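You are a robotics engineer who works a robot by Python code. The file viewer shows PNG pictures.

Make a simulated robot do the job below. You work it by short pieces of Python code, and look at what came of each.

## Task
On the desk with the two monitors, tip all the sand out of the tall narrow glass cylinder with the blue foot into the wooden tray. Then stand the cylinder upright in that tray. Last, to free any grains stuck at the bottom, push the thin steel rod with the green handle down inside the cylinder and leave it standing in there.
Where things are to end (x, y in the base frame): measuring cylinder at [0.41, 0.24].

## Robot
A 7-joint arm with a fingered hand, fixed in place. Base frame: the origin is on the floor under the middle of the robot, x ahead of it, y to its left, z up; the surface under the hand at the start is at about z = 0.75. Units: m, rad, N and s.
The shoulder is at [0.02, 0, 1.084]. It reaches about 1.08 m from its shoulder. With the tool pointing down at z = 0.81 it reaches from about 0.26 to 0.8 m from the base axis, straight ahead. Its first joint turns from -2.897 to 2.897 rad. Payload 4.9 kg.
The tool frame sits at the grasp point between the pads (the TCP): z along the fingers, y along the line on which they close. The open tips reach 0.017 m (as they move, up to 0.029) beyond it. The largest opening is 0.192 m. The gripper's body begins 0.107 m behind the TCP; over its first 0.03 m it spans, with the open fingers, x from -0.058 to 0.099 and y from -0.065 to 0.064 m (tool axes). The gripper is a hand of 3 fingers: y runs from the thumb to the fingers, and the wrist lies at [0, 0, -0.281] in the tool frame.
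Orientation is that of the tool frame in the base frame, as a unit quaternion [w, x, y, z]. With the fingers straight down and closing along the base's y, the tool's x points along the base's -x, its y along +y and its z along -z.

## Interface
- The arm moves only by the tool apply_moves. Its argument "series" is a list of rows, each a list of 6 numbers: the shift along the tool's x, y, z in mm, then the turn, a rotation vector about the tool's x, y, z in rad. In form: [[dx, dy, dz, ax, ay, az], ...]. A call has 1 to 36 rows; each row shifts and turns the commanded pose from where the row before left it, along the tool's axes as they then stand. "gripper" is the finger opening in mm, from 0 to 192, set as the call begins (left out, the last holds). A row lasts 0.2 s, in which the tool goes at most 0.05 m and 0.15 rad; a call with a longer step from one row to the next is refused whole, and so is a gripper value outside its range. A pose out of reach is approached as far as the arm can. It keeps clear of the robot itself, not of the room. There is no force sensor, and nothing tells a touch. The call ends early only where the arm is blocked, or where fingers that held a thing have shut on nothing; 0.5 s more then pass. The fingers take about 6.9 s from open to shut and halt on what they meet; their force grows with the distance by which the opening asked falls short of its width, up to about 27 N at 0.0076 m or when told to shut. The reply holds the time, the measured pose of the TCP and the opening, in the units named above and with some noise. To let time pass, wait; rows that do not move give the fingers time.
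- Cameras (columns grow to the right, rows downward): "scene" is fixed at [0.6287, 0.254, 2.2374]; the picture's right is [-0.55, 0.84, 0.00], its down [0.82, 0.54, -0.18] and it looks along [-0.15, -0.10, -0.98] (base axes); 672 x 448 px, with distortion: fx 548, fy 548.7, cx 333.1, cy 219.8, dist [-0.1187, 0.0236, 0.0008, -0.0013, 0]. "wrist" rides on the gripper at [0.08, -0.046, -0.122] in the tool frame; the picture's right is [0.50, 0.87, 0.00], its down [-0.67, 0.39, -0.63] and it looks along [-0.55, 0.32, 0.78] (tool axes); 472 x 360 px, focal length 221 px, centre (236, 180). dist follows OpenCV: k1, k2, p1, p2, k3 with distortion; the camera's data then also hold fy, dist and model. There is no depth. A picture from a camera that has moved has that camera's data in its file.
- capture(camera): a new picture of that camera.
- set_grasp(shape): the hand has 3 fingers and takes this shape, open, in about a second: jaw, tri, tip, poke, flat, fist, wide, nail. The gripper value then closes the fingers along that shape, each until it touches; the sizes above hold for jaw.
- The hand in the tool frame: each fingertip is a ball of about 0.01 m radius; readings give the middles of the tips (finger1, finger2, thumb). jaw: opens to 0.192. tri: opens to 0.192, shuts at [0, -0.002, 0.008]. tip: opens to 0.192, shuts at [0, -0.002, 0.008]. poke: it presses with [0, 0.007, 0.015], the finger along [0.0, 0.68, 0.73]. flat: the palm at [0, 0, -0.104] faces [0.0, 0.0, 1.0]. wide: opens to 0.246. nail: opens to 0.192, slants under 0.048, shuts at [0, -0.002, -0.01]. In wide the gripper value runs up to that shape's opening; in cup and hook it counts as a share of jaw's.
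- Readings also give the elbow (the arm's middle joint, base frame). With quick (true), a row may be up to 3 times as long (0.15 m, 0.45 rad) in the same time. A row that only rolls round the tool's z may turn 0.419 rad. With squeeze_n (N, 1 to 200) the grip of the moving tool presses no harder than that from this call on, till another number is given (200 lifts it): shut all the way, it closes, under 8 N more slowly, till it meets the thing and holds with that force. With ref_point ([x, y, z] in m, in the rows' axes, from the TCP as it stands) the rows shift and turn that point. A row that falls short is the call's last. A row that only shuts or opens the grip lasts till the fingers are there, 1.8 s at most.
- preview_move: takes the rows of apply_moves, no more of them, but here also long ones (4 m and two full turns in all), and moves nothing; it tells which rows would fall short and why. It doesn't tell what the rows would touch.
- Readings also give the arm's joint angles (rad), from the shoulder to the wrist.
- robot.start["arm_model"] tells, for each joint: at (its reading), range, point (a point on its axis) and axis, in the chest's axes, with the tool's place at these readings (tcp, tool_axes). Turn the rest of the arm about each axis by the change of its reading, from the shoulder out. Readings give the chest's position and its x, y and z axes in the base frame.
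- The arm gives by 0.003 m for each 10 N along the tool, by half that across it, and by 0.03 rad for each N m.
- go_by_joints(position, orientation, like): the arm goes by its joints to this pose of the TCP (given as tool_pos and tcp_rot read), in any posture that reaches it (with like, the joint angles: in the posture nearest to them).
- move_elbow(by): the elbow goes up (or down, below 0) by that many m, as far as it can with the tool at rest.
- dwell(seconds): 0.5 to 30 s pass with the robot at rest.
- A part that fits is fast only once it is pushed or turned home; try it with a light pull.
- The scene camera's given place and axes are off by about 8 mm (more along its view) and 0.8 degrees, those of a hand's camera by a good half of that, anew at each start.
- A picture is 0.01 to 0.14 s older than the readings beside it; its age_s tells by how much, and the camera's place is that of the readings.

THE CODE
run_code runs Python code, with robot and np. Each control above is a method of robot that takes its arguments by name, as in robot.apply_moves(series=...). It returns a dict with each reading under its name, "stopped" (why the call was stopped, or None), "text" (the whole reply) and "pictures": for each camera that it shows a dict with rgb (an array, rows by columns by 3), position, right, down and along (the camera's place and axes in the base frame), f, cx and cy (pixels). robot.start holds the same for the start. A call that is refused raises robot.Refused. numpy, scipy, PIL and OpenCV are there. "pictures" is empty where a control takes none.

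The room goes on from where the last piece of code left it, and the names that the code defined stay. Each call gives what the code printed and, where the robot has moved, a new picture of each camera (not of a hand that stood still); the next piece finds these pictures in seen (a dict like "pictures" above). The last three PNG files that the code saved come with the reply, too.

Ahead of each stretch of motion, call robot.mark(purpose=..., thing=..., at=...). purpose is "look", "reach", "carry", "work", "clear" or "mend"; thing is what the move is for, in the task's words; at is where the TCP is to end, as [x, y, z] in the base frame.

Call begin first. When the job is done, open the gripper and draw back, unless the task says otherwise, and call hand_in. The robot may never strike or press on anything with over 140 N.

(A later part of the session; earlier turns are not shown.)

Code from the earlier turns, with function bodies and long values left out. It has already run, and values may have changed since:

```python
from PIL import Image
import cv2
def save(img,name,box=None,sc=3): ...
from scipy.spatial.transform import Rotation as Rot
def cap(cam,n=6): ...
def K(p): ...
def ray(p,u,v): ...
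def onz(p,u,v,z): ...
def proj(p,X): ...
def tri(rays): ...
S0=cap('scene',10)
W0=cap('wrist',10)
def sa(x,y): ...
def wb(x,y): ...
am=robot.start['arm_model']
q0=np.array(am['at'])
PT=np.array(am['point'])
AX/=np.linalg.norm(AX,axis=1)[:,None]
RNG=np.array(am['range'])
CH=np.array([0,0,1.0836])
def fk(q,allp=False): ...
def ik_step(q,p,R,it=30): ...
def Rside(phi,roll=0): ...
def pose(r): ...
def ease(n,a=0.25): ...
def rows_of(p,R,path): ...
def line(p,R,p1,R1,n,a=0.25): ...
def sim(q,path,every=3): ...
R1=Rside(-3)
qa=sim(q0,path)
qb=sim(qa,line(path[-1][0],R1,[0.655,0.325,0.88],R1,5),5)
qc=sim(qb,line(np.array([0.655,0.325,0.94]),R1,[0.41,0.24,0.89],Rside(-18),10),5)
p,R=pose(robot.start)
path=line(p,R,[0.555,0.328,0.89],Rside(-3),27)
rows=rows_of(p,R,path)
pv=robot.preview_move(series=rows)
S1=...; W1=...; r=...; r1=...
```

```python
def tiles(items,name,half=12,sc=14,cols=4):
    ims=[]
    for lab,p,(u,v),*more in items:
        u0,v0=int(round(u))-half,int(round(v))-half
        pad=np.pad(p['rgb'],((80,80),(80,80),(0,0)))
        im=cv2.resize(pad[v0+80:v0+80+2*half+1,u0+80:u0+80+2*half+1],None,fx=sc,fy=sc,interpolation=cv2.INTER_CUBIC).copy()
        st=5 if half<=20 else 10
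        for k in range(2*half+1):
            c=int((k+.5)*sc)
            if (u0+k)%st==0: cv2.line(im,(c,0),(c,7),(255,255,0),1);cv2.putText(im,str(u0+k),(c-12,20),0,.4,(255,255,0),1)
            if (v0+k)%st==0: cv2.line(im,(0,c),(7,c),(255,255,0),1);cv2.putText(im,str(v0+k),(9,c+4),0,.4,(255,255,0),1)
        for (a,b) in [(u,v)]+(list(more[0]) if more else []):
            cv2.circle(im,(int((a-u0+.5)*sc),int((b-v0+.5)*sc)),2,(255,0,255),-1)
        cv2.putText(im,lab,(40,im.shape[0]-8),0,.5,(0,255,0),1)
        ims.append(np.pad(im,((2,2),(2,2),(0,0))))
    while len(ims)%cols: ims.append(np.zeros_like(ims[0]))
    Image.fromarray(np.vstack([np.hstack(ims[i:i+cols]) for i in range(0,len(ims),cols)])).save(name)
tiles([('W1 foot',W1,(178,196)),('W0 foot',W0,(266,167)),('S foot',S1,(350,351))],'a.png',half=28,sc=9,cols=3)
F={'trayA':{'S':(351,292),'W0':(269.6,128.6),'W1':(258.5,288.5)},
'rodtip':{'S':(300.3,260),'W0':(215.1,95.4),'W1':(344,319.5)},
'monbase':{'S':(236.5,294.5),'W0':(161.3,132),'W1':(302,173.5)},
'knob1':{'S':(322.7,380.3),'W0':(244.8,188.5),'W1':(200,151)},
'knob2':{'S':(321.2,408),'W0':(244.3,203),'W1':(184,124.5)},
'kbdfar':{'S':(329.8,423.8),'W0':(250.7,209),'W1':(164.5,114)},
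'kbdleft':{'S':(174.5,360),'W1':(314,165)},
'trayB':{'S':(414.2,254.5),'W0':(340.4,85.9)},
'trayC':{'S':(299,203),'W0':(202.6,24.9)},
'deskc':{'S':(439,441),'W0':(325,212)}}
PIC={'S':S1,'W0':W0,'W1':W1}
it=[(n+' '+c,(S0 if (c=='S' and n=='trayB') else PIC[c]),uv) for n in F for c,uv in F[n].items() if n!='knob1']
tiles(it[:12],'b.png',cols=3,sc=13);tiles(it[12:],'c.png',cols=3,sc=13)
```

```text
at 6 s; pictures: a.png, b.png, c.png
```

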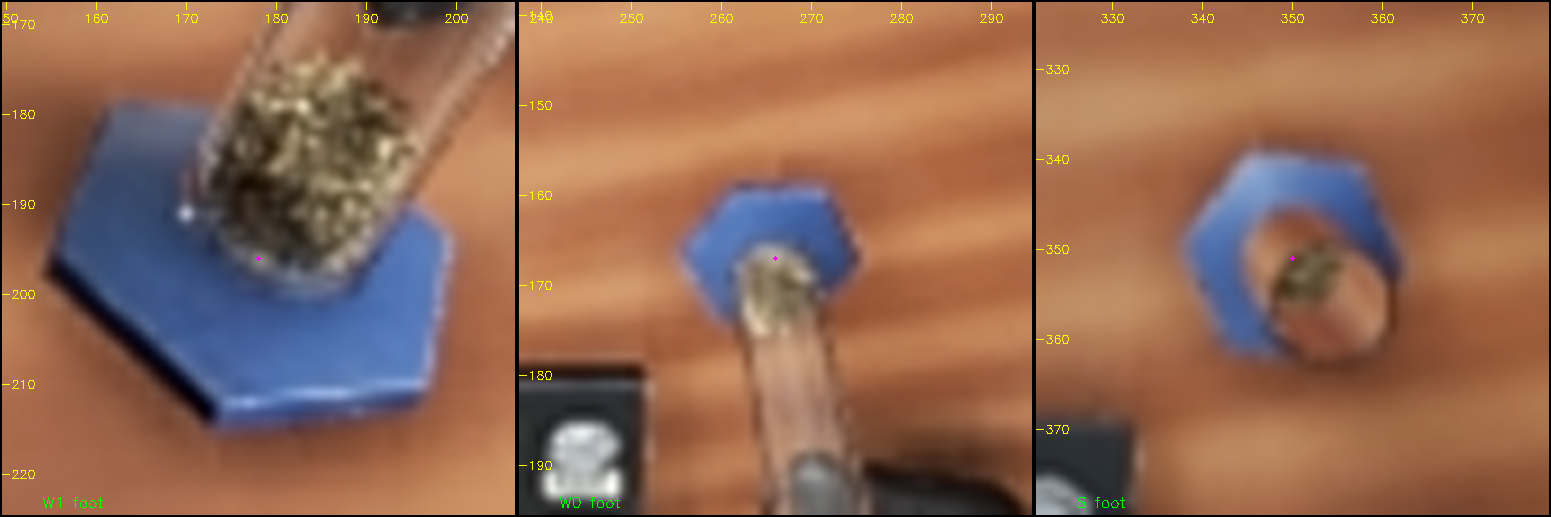

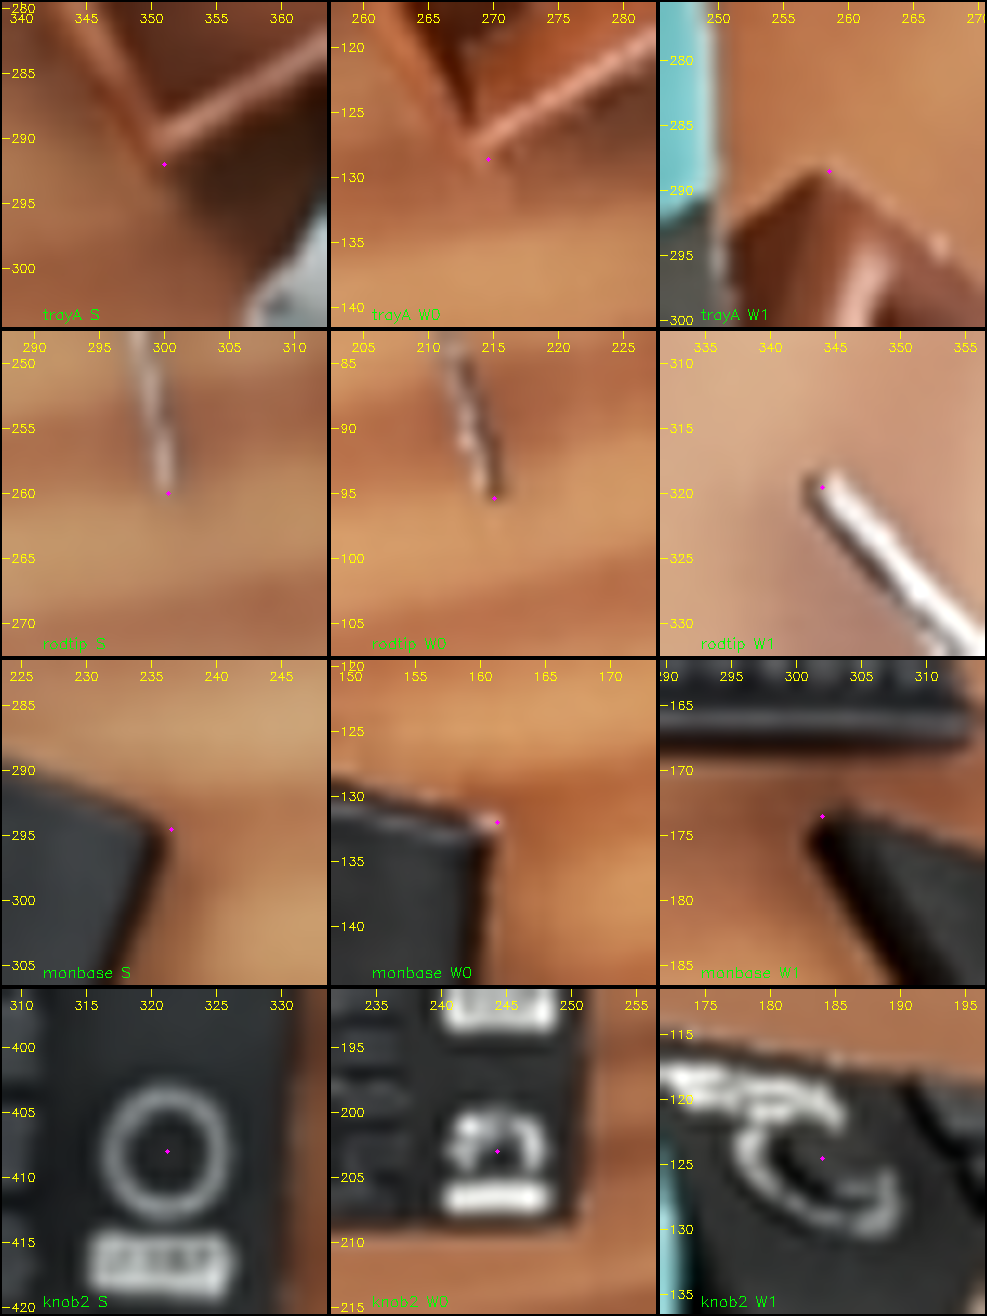

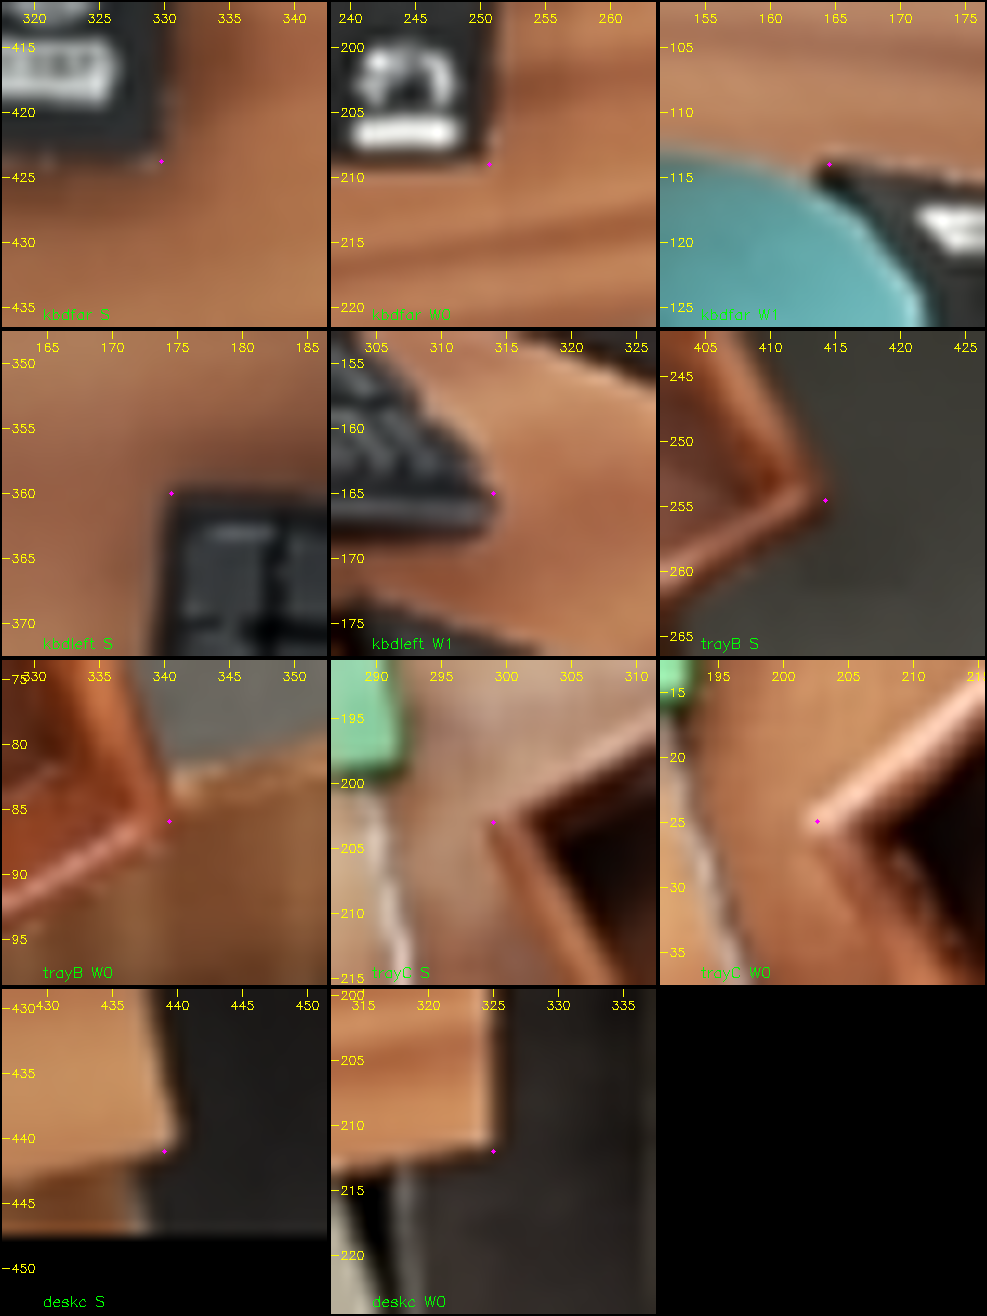

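```python
def tipsW(r):
    p,R=pose(r);return p+np.array(r['fingertips'])@R.T
def sphere_outline(pic,c,rad,n=24):
    d=c-pic['position'];L=np.linalg.norm(d);d=d/L
    a=np.cross(d,[0.3,0.2,1]);a/=np.linalg.norm(a);b=np.cross(d,a)
    t=np.linspace(0,2*np.pi,n,endpoint=False)[:,None];al=np.arcsin(rad/L)
    return proj(pic,pic['position']+d*np.cos(al)+np.sin(al)*(a*np.cos(t)+b*np.sin(t)))
it=[]
for nm,pic,rr in [('W0',W0,robot.start),('W1',W1,r1),('S1',S1,r1)]:
    for i,c in enumerate(tipsW(rr)):
        it.append((nm+' %d'%i,pic,proj(pic,c)[0],sphere_outline(pic,c,0.01)));print(nm,i,proj(pic,c)[0])
tiles(it,'a.png',half=32,sc=7,cols=3)
for nm,pic,rr in [('W0',W0,robot.start),('W1',W1,r1)]:
    p,R=pose(rr);print(R.T@(pic['position']-p),R.T@pic['right'],R.T@pic['along'])
```

```text
W0 0 [397.1879  89.0846]
W0 1 [237.8606 248.8757]
W0 2 [76.3839 86.5353]
W1 0 [314.1053 130.0857]
W1 1 [235.1043 219.5538]
W1 2 [156.686  130.2078]
S1 0 [364.9137 306.4549]
S1 1 [362.9722 307.5031]
S1 2 [392.9405 327.7535]
[ 0.0786 -0.0468 -0.123 ] [0.5023 0.8647 0.0034] [-0.5464  0.3142  0.7764]
[ 0.0806 -0.0461 -0.1206] [0.5001 0.866  0.0014] [-0.5475  0.3148  0.7753]
at 6 s; pictures: a.png
```

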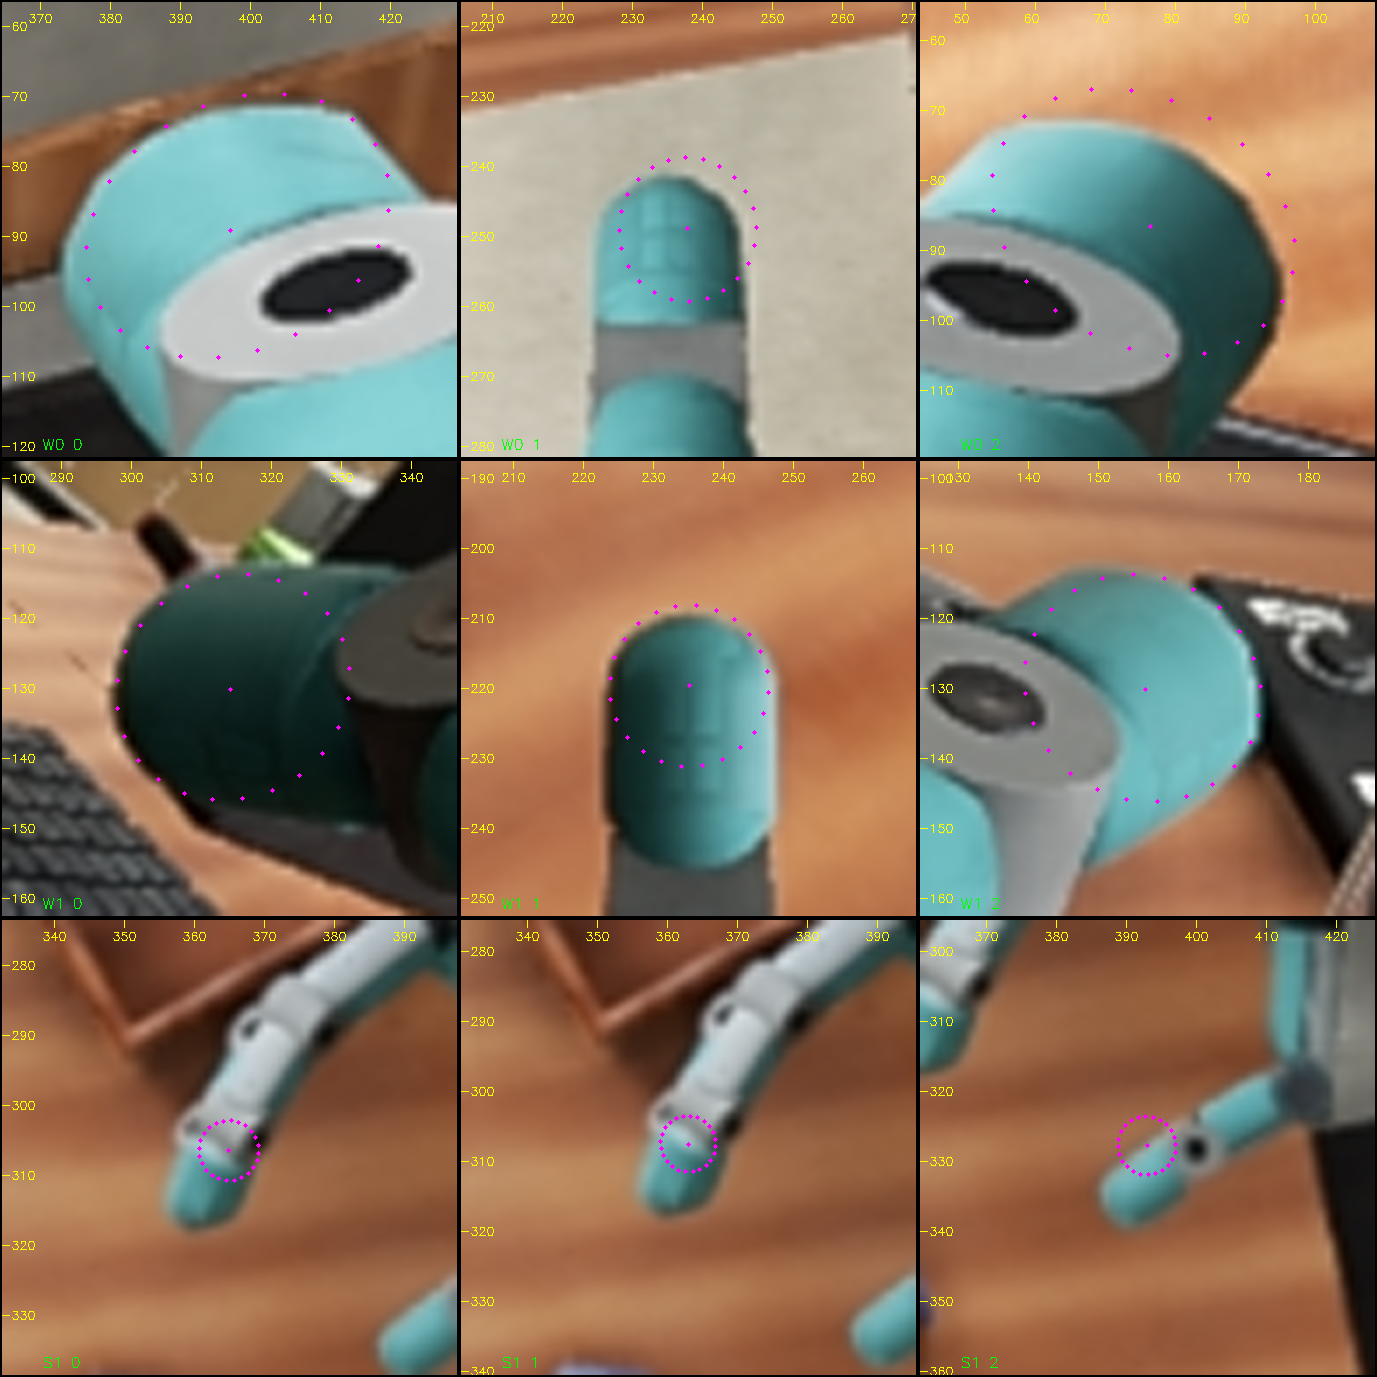

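```python
from scipy.optimize import least_squares
cr=np.array([0.5,0.866,0]);ca=np.array([-0.5466,0.3156,0.7757]);ca/=np.linalg.norm(ca);cr=cr-ca*(cr@ca);cr/=np.linalg.norm(cr)
CR=np.stack([cr,np.cross(ca,cr),ca],1);CP=np.array([0.0797,-0.046,-0.122])
def camR(p): return Rot.from_matrix(np.stack([p['right'],p['down'],p['along']],1)).as_matrix()
def best_pose(r,W=None):
    L=[pose(r),fk(np.array(r['joint angles']))]
    if W is not None:
        R=camR(W)@CR.T;L.append((W['position']-R@CP,R))
    return np.mean([l[0] for l in L],0),Rot.from_matrix([l[1] for l in L]).mean().as_matrix()
def mk(p,pos,R):
    o=dict(p);o.update(position=pos,right=R[:,0],down=R[:,1],along=R[:,2]);return o
rv=lambda w:Rot.from_rotvec(w).as_matrix()
print(pose(r1)[0],fk(np.array(r1['joint angles']))[0],best_pose(r1,W1)[0],best_pose(robot.start,W0)[0])
TP={'W0':best_pose(robot.start,W0),'W1':best_pose(r1,W1)}
F={'trayA':{'S':(350.7,292.5),'W0':(269,129),'W1':(257.7,287.8)},
'rodtip':{'S':(300.1,260),'W0':(214.7,95.6),'W1':(343.8,318.8)},
'monbase':{'S':(236.5,294.5),'W0':(161.3,132),'W1':(302.5,172.5)},
'knob2':{'S':(321.1,408.1),'W0':(244.3,202.9),'W1':(183.7,125.3)},
'kbdfar':{'S':(329.9,424.2),'W0':(250.9,209.2),'W1':(163.5,113.7)},
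'kbdleft':{'S':(174.2,359.6),'W1':(314.3,165.7)},
'trayB':{'S':(414.5,254.7),'W0':(340.5,86.3)},
'trayC':{'S':(298.6,202.6),'W0':(201.5,24.9)},
'deskc':{'S':(440.3,440.9),'W0':(325,211.7)},
'top':{'S':(354.5,356),'W0':(276.9,227)}}
HEX={'W1':{0:(199.7,194),1:(196.5,210.5),2:(174,212.3),3:(155,195.5),4:(161.7,178.7)},
'W0':{0:(255.3,166.7),1:(261.3,159.3),2:(271.5,159.3),3:(275.7,167.3),5:(260,174.3)},
'S':{0:(337.5,349.7),1:(345.3,339),2:(358,340.7),3:(362.8,352.5),5:(342.8,361.3)}}
def tipT(rr,i): return np.array([[.866*rr,.5*rr,.008],[-.866*rr,.5*rr,.008],[0,-rr,.008]])[i]
TIPS=[('W0','W0',tipT(.106,0),(394,91.2)),('W0','W0',tipT(.106,1),(235,251.7)),('W0','W0',tipT(.106,2),(74.8,91.3)),
('W1','W1',tipT(.0578,0),(313.6,129.8)),('W1','W1',tipT(.0578,1),(235.3,221)),('W1','W1',tipT(.0578,2),(156.7,130)),
('S','W1',tipT(.0578,0),(360.6,313.3)),('S','W1',tipT(.0578,2),(390.6,334.8))]
def solve():
    names=list(F);views=list(TP)
    def unpack(x):
        cams={'S':mk(S0,S0['position']+x[6:9],camR(S0)@rv(x[9:12]))};tp={}
        for i,v in enumerate(views):
            d=x[12+6*i:18+6*i];p=TP[v][0]+d[:3];R=TP[v][1]@rv(d[3:]);tp[v]=(p,R)
            cams[v]=mk(PIC[v],p+R@(CP+x[:3]),R@CR@rv(x[3:6]))
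        k=12+6*len(views)
        return cams,tp,x[k:k+5],dict(zip(names,x[k+5:].reshape(-1,3)))
    def res(x):
        cams,tp,h,P=unpack(x)
        o=[x[:3]/.004,x[3:6]/.008,x[6:9]/.012,x[9:12]/.014]
        for i in range(len(views)): o+=[x[12+6*i:15+6*i]/.0006,x[15+6*i:18+6*i]/.0015]
        for n in names:
            for c,uv in F[n].items(): o.append((proj(cams[c],P[n])[0]-uv)/.5)
        for c in HEX:
            for k,uv in HEX[c].items():
                a=h[4]-k*np.pi/3;o.append((proj(cams[c],h[:3]+h[3]*np.array([np.cos(a),np.sin(a),0]))[0]-uv)/.5)
        for c,v,t,uv in TIPS: o.append((proj(cams[c],tp[v][0]+tp[v][1]@t)[0]-uv)/.8)
        return np.concatenate(o)
    x0=np.r_[np.zeros(12+6*len(views)),.655,.335,.755,.033,-2.0,np.concatenate([tri([ray(PIC[c],*uv) for c,uv in F[n].items()])[0] for n in names])]
    s=least_squares(res,x0,x_scale=.01,loss='soft_l1')
    cams,tp,h,P=unpack(s.x)
    sd=np.sqrt(np.diag(np.linalg.inv(s.jac.T@s.jac)));k=12+6*len(views)
    print('rms',np.sqrt(np.mean(s.fun**2)),'mount',s.x[:6],'scene',s.x[6:12]);print('hex',h,'sd',sd[k:k+5])
    for n in P: print(n,P[n])
    return s.x,cams,tp,h,P
X,cams,tp,hx,P=solve()
def wcam(W,pR): return mk(W,pR[0]+pR[1]@(CP+X[:3]),pR[1]@CR@rv(X[3:6]))
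def scam(S): return mk(S,cams['S']['position'],camR(cams['S']))
def circ(c,rad,n=24):
    t=np.linspace(0,2*np.pi,n,endpoint=False);return np.array(c)+rad*np.stack([np.cos(t),np.sin(t),0*t],1)
def overlay(pic,pts,name,box=None,sc=4):
    if box is None: box=(0,0,pic['rgb'].shape[1],pic['rgb'].shape[0])
    im=cv2.resize(pic['rgb'][box[1]:box[3],box[0]:box[2]],None,fx=sc,fy=sc,interpolation=cv2.INTER_CUBIC).copy()
    for u,v in proj(pic,pts):
        if abs(u)<2000 and abs(v)<2000: cv2.circle(im,(int((u-box[0]+.5)*sc),int((v-box[1]+.5)*sc)),1,(255,0,255),-1)
    Image.fromarray(im).save(name)
pts=np.vstack([circ([hx[0],hx[1],z],.0155,36) for z in (hx[2],.8,.85,.9,.95,P['top'][2])])
overlay(cams['W1'],pts,'a.png',(140,0,330,220),5);overlay(cams['W0'],pts,'b.png',(240,150,310,240),12)
```

```text
[0.5518 0.3272 0.8881] [0.5534 0.3274 0.8887] [0.5528 0.3273 0.8886] [0.4216 0.0817 1.216 ]
rms 11.464157144749436 mount [ 0.0005 -0.0012 -0.0005  0.0041  0.0079  0.0026] scene [-0.0102  0.     -0.003   0.0036 -0.0039 -0.017 ]
hex [ 0.6535  0.3318  0.7527  0.0332 -1.0923] sd [0.0017 0.0007 0.002  0.0004 0.0104]
trayA [0.5269 0.2474 0.792 ]
rodtip [0.5287 0.0848 0.7573]
monbase [0.7421 0.0054 0.6774]
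knob2 [0.8172 0.3513 0.7652]
kbdfar [0.8388 0.3925 0.7582]
kbdleft [ 0.938  -0.0385  0.7618]
trayB [0.3498 0.3311 0.7929]
trayC [ 0.4066 -0.0043  0.7888]
deskc [0.7151 0.6589 0.7491]
top [0.6522 0.3322 0.9997]
at 6 s; pictures: a.png, b.png
```

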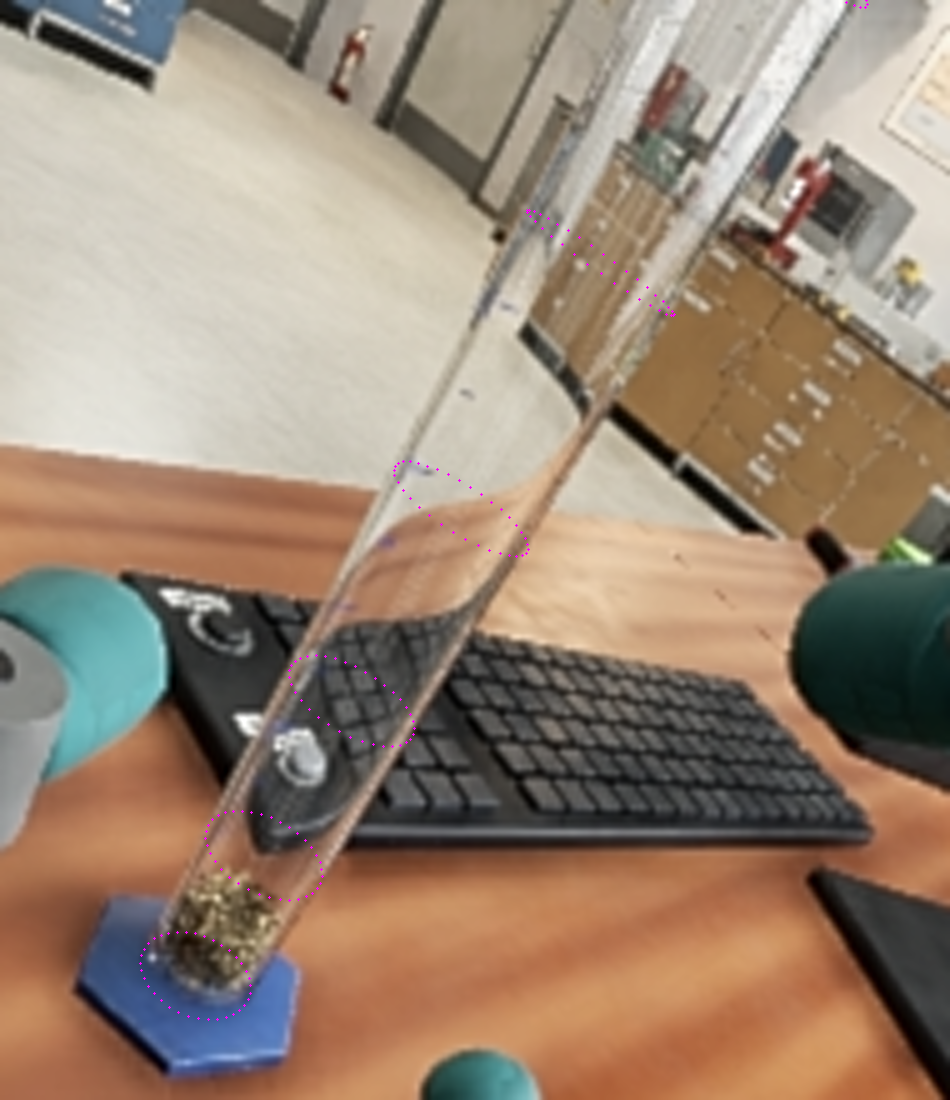

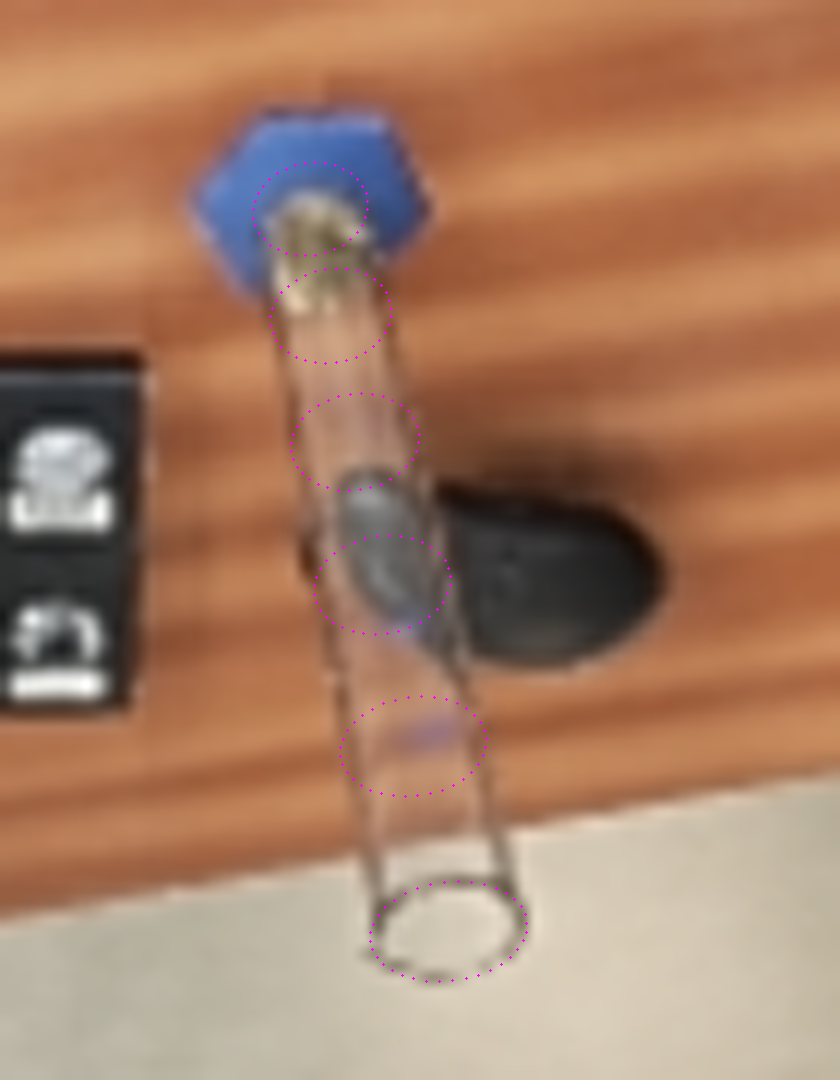

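```python
del F['monbase']['W1']
X,cams,tp,hx,P=solve()
pts=np.vstack([circ([hx[0],hx[1],z],.0142,36) for z in (hx[2],.775,.8,.85,.9,.95,P['top'][2])])
overlay(cams['W1'],pts,'a.png',(140,0,330,220),5)
tiles([('S handle',S1,(288,191)),('W0 handle',W0,(187,12))],'b.png',half=20,sc=14,cols=2)
print('trayD',onz(cams['S'],362,166.7,.792))
for uv in [(286.3,181.7),(289.3,199.7),(300.1,260)]: print(onz(cams['S'],*uv,.757))
```

```text
rms 0.5741822779352391 mount [ 0.0004 -0.0011 -0.0006  0.005   0.0078  0.0031] scene [-0.0032 -0.002  -0.0089  0.0071  0.0007 -0.0169]
hex [ 0.6526  0.3319  0.7537  0.0331 -1.0925] sd [0.0017 0.0007 0.002  0.0004 0.0102]
trayA [0.5267 0.2479 0.7926]
rodtip [0.5286 0.0855 0.7577]
monbase [ 0.7016 -0.002   0.752 ]
knob2 [0.8156 0.3512 0.7663]
kbdfar [0.837  0.3923 0.7594]
kbdleft [ 0.9351 -0.0361  0.7632]
trayB [0.3497 0.3317 0.7924]
trayC [ 0.4062 -0.0038  0.7863]
deskc [0.714  0.6575 0.7505]
top [0.6523 0.3321 0.9996]
trayD [0.2274 0.083  0.792 ]
[ 0.3721 -0.0708  0.757 ]
[ 0.4093 -0.0344  0.757 ]
[0.5292 0.0856 0.757 ]
at 6 s; pictures: a.png, b.png
```

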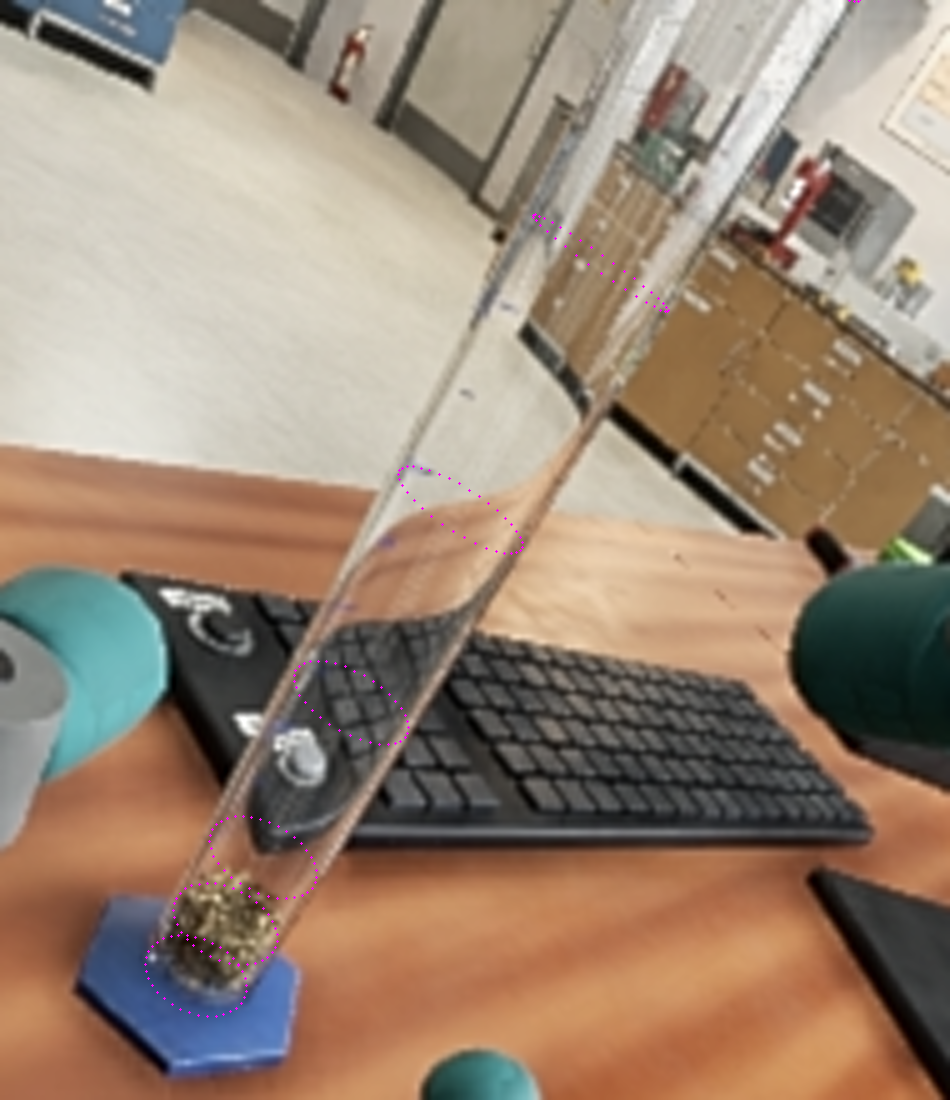

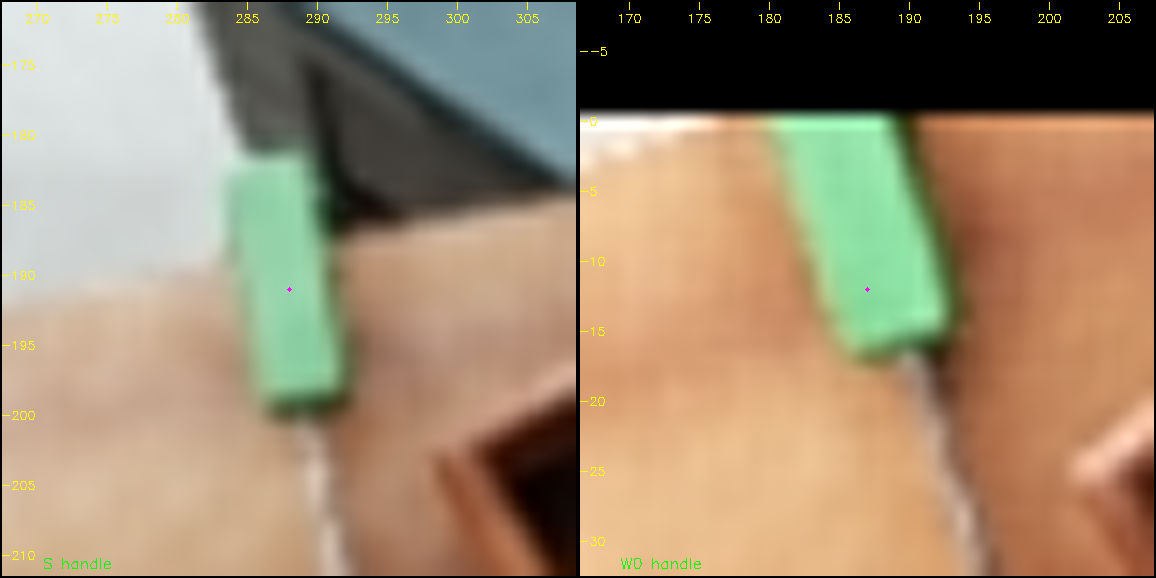

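```python
cur=tp['W1']
def go(path,**kw):
    global cur,r
    rows=rows_of(*cur,path)
    pv=robot.preview_move(series=rows)
    if 'every row is in reach' not in pv['text']:
        print(pv['text']);raise RuntimeError('not in reach')
    r=robot.apply_moves(series=rows,**kw);print(r['text'])
    m=best_pose(r)
    print('aim',path[-1][0],'meas',m[0],'rot err',Rot.from_matrix(m[1]@path[-1][1].T).as_rotvec())
    if r['stopped'] is None and np.linalg.norm(m[0]-path[-1][0])<.003:
        cur=((m[0]+path[-1][0])/2,Rot.from_matrix([m[1],path[-1][1]]).mean().as_matrix())
    else: cur=m
    return r
Rg=Rside(-3)
pg=np.array([hx[0],hx[1],.885])-Rg@np.array([0,-.008,.0065])
robot.mark(purpose='reach',thing='tall narrow glass cylinder with the blue foot',at=pg.round(3).tolist())
go(line(*cur,pg,Rg,7,.4),gripper=72)
W2=cap('wrist',8);S2=cap('scene',8);r2=r;c2=cur
pts=np.vstack([circ([hx[0],hx[1],z],.0142,36) for z in (hx[2],.8,.85,.885,.95,P['top'][2])]+[[hx[:3]+hx[3]*np.array([np.cos(hx[4]+k*np.pi/3),np.sin(hx[4]+k*np.pi/3),0]) for k in range(6)]])
overlay(wcam(W2,cur),pts,'a.png',(100,0,372,300),4);save(S2['rgb'],'b.png',(320,300,400,380),10)
```

```text
t: 7.6
tool_pos: [0.6511, 0.3266, 0.8856]
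tcp_rot: [0.018, 0.706, -0.018, 0.708]
grip_width: 0.0705
shape: jaw
fingertips: [[0.0381, 0.0235, 0.0085], [-0.0384, 0.023, 0.0082], [0.0005, -0.0461, 0.0076]]
joint angles: [-0.668, 0.641, 0.496, 1.731, -2.403, 1.368, -1.754]
elbow: [0.2483, 0.1793, 1.2697]
joints allow a turn about the tool's z of: [4.712, -1.222]
chest position: [-0.0002, 0.0001, 1.0834]
chest axes: [[1.0, 0.0, -0.0001], [0.0, 1.0, -0.0001], [0.0001, 0.0001, 1.0]]
aim [0.6457 0.3243 0.885 ] meas [0.6508 0.326  0.8863] rot err [-0.0002 -0.0023  0.0009]
at 8 s; pictures: scene, wrist, a.png, b.png
```

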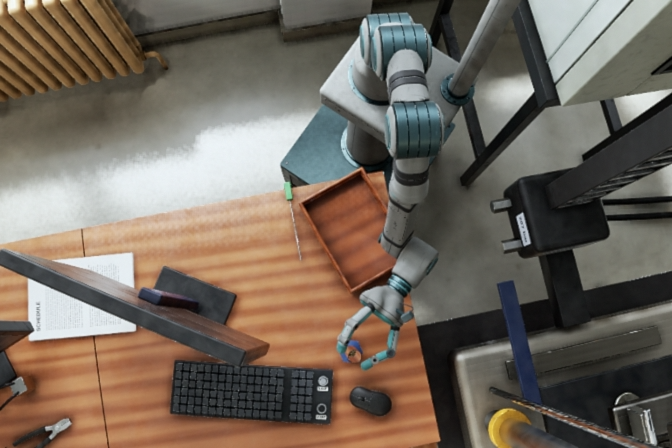

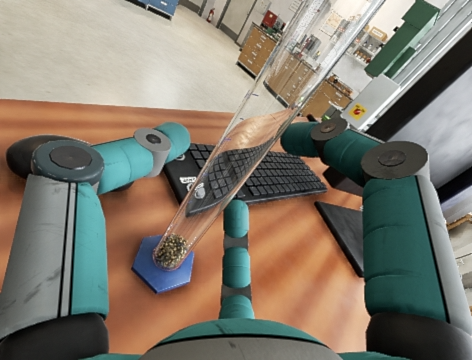

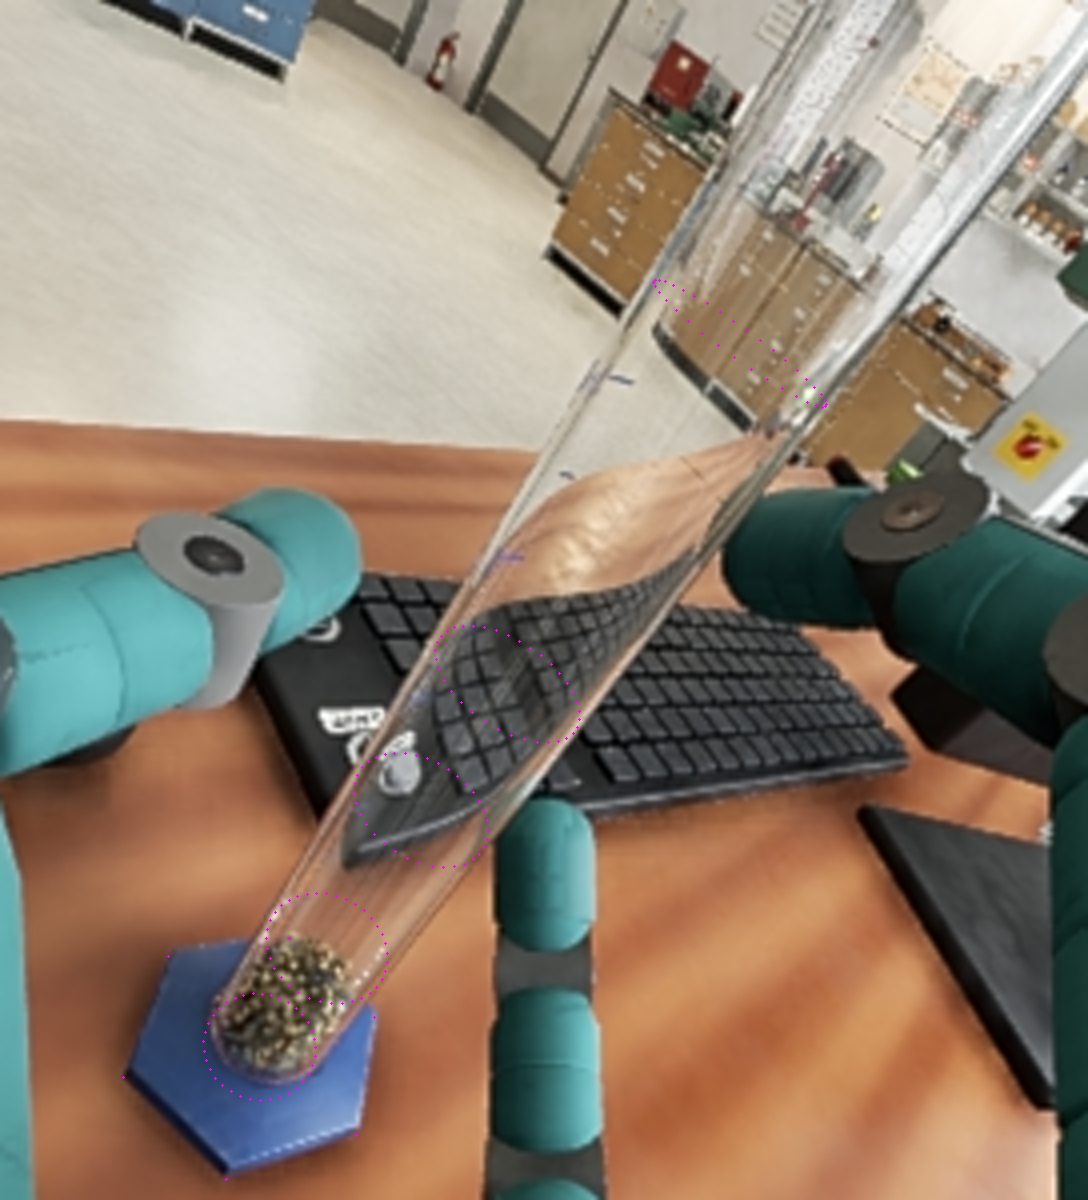

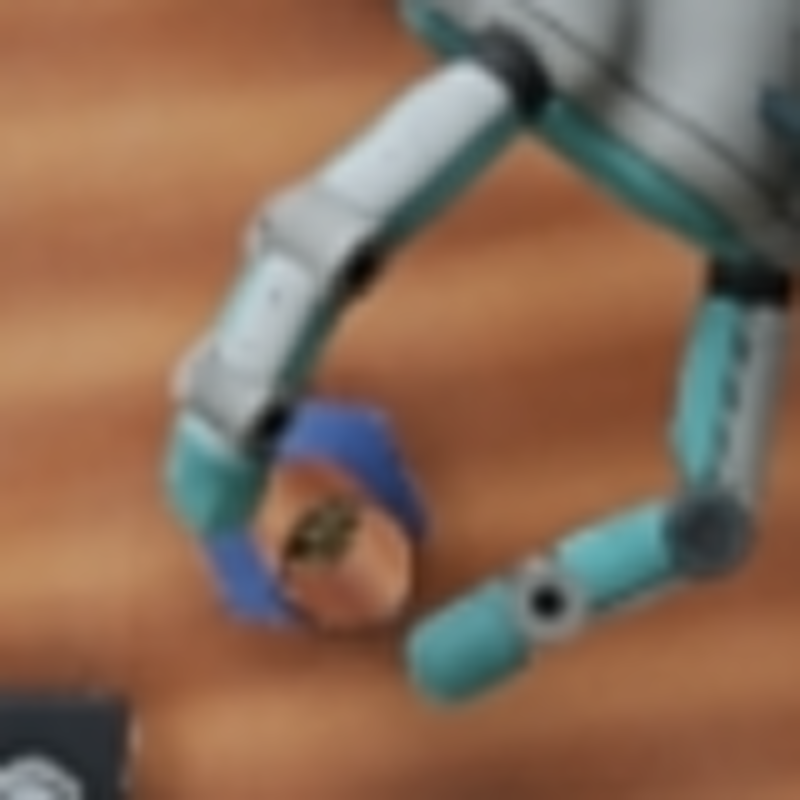

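```python
def campose(W):
    R=camR(W)@CR.T;return W['position']-R@CP,R
print(campose(W1)[0],campose(W2)[0],campose(seen['wrist'])[0],fk(np.array(r['joint angles']))[0])
def q4(x,y): return (100+(x+.5)/4-.5,(y+.5)/4-.5)
PIC['W2']=W2;TP['W2']=best_pose(r2,W2)
HEX['W2']={0:q4(378,1016),1:q4(358,1129),2:q4(229,1168),3:q4(129,1070),4:q4(170,952)}
F['kbdleft']['W2']=q4(908,758)
TIPS+=[('S','W2',tipT(.0455,0),(340.6,348.7)),('S','W2',tipT(.0455,2),(364.7,365.5))]
X,cams,tp,hx,P=solve()
p,R=tp['W2'];print(p,R.T@(np.array([hx[0],hx[1],p[2]])-p))
tiles([('W2 foot',W2,(163,265),list(HEX['W2'].values()))],'a.png',half=36,sc=10,cols=1)
```

```text
[0.5532 0.3274 0.8889] [0.6507 0.3268 0.8869] [0.6507 0.3268 0.8869] [0.6504 0.3255 0.887 ]
rms 0.6167392349066964 mount [ 0.0006 -0.0009 -0.0006  0.0043  0.0064  0.0028] scene [-0.0065 -0.0013 -0.0067  0.0049 -0.0014 -0.0161]
hex [ 0.654   0.3317  0.7527  0.0331 -1.0966] sd [0.0013 0.0006 0.0017 0.0003 0.0074]
trayA [0.5274 0.2475 0.7922]
rodtip [0.5293 0.085  0.7572]
monbase [ 0.7029 -0.0028  0.7513]
knob2 [0.8173 0.3512 0.7654]
kbdfar [0.8388 0.3924 0.7584]
kbdleft [ 0.9379 -0.0373  0.7606]
trayB [0.3504 0.3317 0.7915]
trayC [ 0.4068 -0.0044  0.7854]
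deskc [0.7156 0.658  0.7493]
top [0.6529 0.332  0.9995]
[0.6503 0.3264 0.8864] [-0.     -0.0054  0.0035]
at 8 s; pictures: a.png
```

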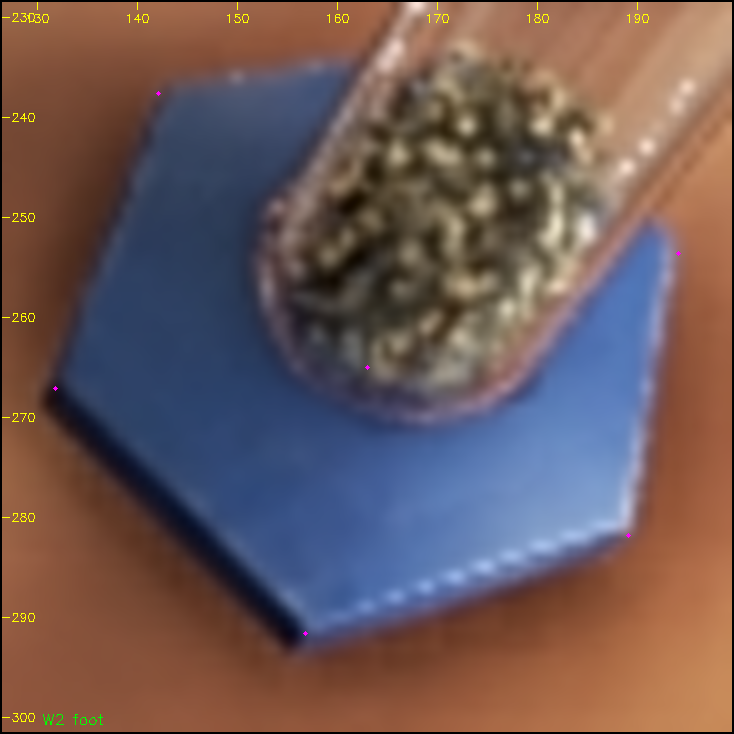

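```python
r=robot.apply_moves(series=[[0,2.3,-2,0,0,0]]+[[0]*6],gripper=0,squeeze_n=16);print(r['text'])
W3=cap('wrist',8);S3=cap('scene',8);r3=r;cur=best_pose(r,W3);c3=cur
print(cur[0],cur[1].T@(np.array([hx[0],hx[1],cur[0][2]])-cur[0]))
def hexpts(): return np.array([hx[:3]+hx[3]*np.array([np.cos(hx[4]-k*np.pi/3),np.sin(hx[4]-k*np.pi/3),0]) for k in range(6)])
cylpts=np.vstack([circ([hx[0],hx[1],z],.0142,36) for z in (hx[2],.8,.85,.885,.95,P['top'][2])]+[hexpts()])
overlay(wcam(W3,cur),cylpts,'a.png',(100,0,372,300),4);save(S3['rgb'],'b.png',(320,300,400,380),10)
```

```text
t: 8.4
tool_pos: [0.6462, 0.324, 0.8859]
tcp_rot: [0.018, 0.707, -0.017, 0.707]
grip_width: 0.0478
shape: jaw
fingertips: [[0.0299, 0.017, 0.0076], [-0.0297, 0.0162, 0.0085], [-0.0004, -0.0333, 0.0075]]
joint angles: [-0.668, 0.634, 0.501, 1.742, -2.405, 1.374, -1.749]
elbow: [0.2482, 0.1808, 1.2709]
joints allow a turn about the tool's z of: [4.712, -1.222]
chest position: [-0.0002, 0.0001, 1.0834]
chest axes: [[1.0, 0.0, -0.0001], [0.0, 1.0, -0.0001], [0.0001, 0.0001, 1.0]]
[0.6467 0.3239 0.8865] [ 0.     -0.0082  0.0069]
at 8 s; pictures: scene, wrist, a.png, b.png
```

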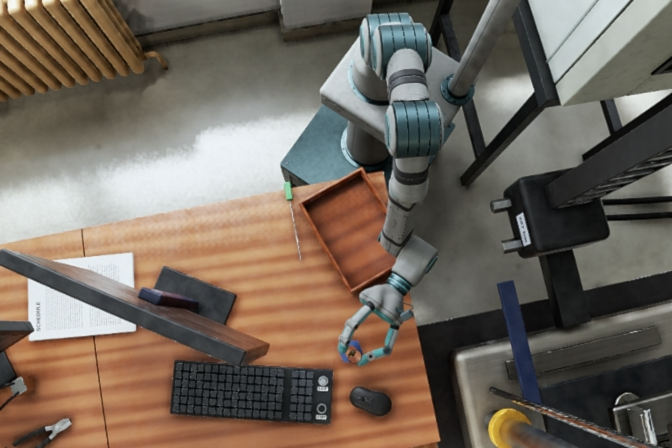

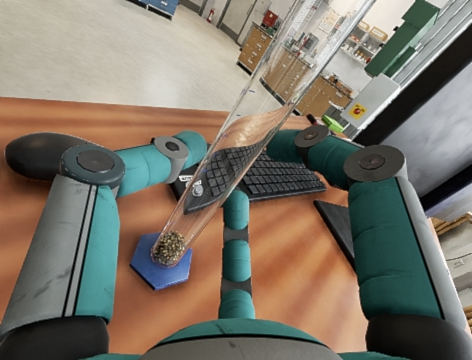

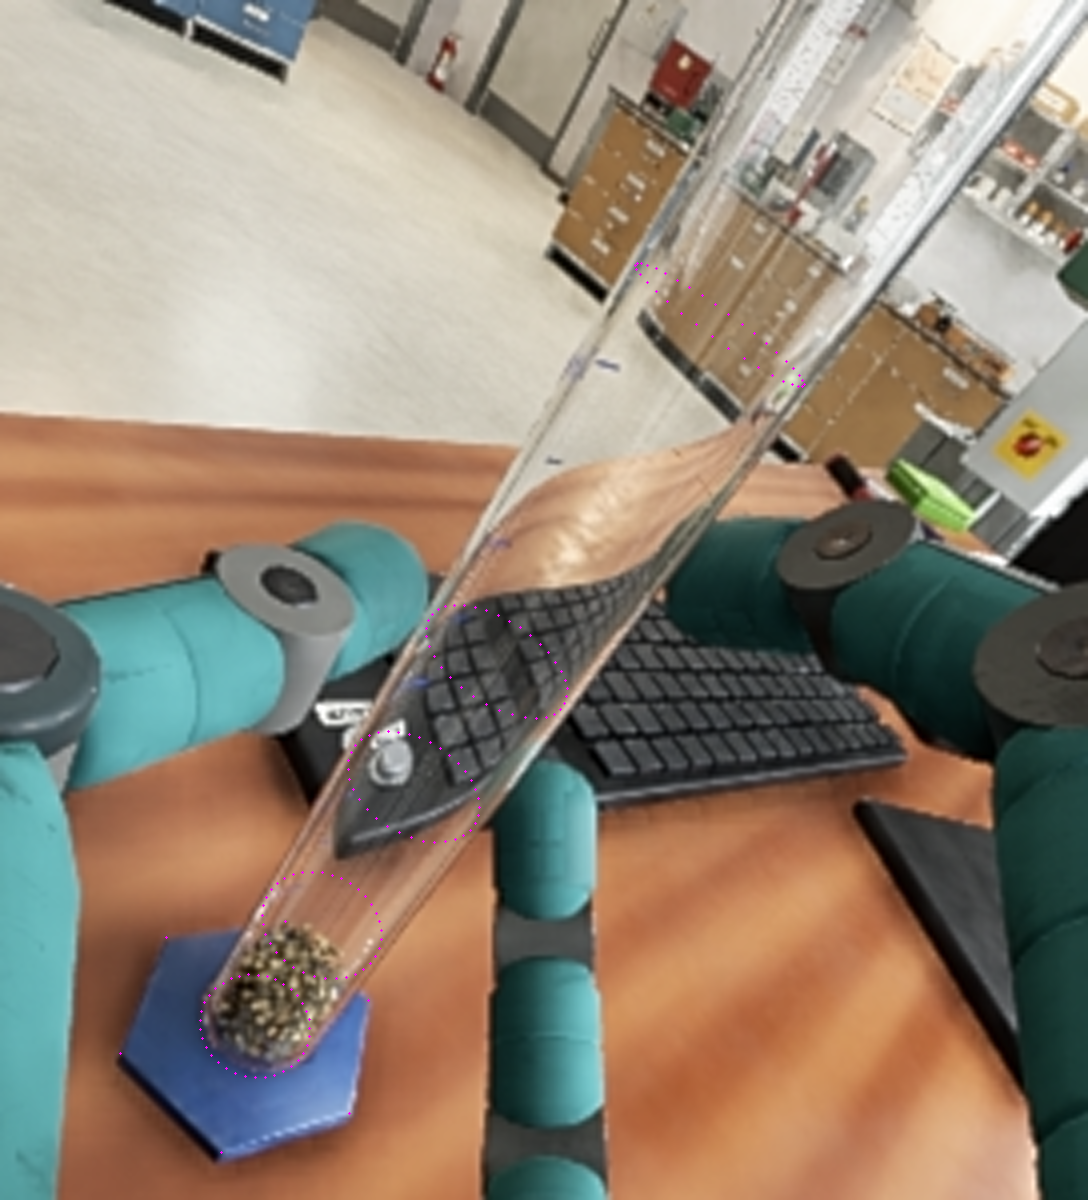

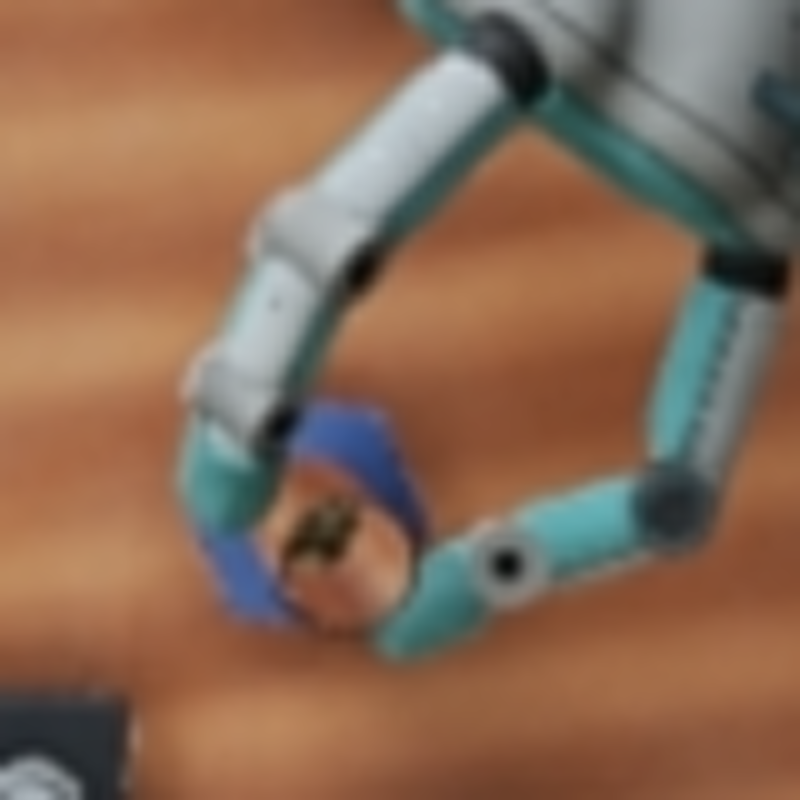

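```python
r=robot.apply_moves(series=[[0]*6]);print(r['grip_width'],r['fingertips'])
CT=(cylpts-c3[0])@c3[1]   # cylinder points in the tool frame
if 0.036<r['grip_width']<0.05:
    robot.mark(purpose='carry',thing='tall narrow glass cylinder with the blue foot',at=[0.40,0.26,0.89])
    go(line(*cur,cur[0]+[-.012,-.004,.07],Rside(-3),7,.45))
    W4=cap('wrist',8);S4=cap('scene',8)
    overlay(wcam(W4,cur),cur[0]+CT@cur[1].T,'a.png',(100,0,372,300),4);overlay(scam(S4),cur[0]+CT@cur[1].T,'b.png',(320,300,400,380),10)
print(onz(cams['S'],519,179,.865),onz(cams['S'],492,206,.8),tri([ray(cams['S'],503,246),ray(cams['W0'],453,74)]))
```

```text
0.033 [[0.0208, 0.0129, 0.0079], [-0.0209, 0.0127, 0.0082], [0.0001, -0.033, 0.009]]
[0.0423 0.4492 0.865 ] [0.1225 0.4348 0.8   ] (array([0.2061, 0.5124, 0.8186]), [0.0014, 0.0014])
at 9 s; pictures: scene, wrist
```

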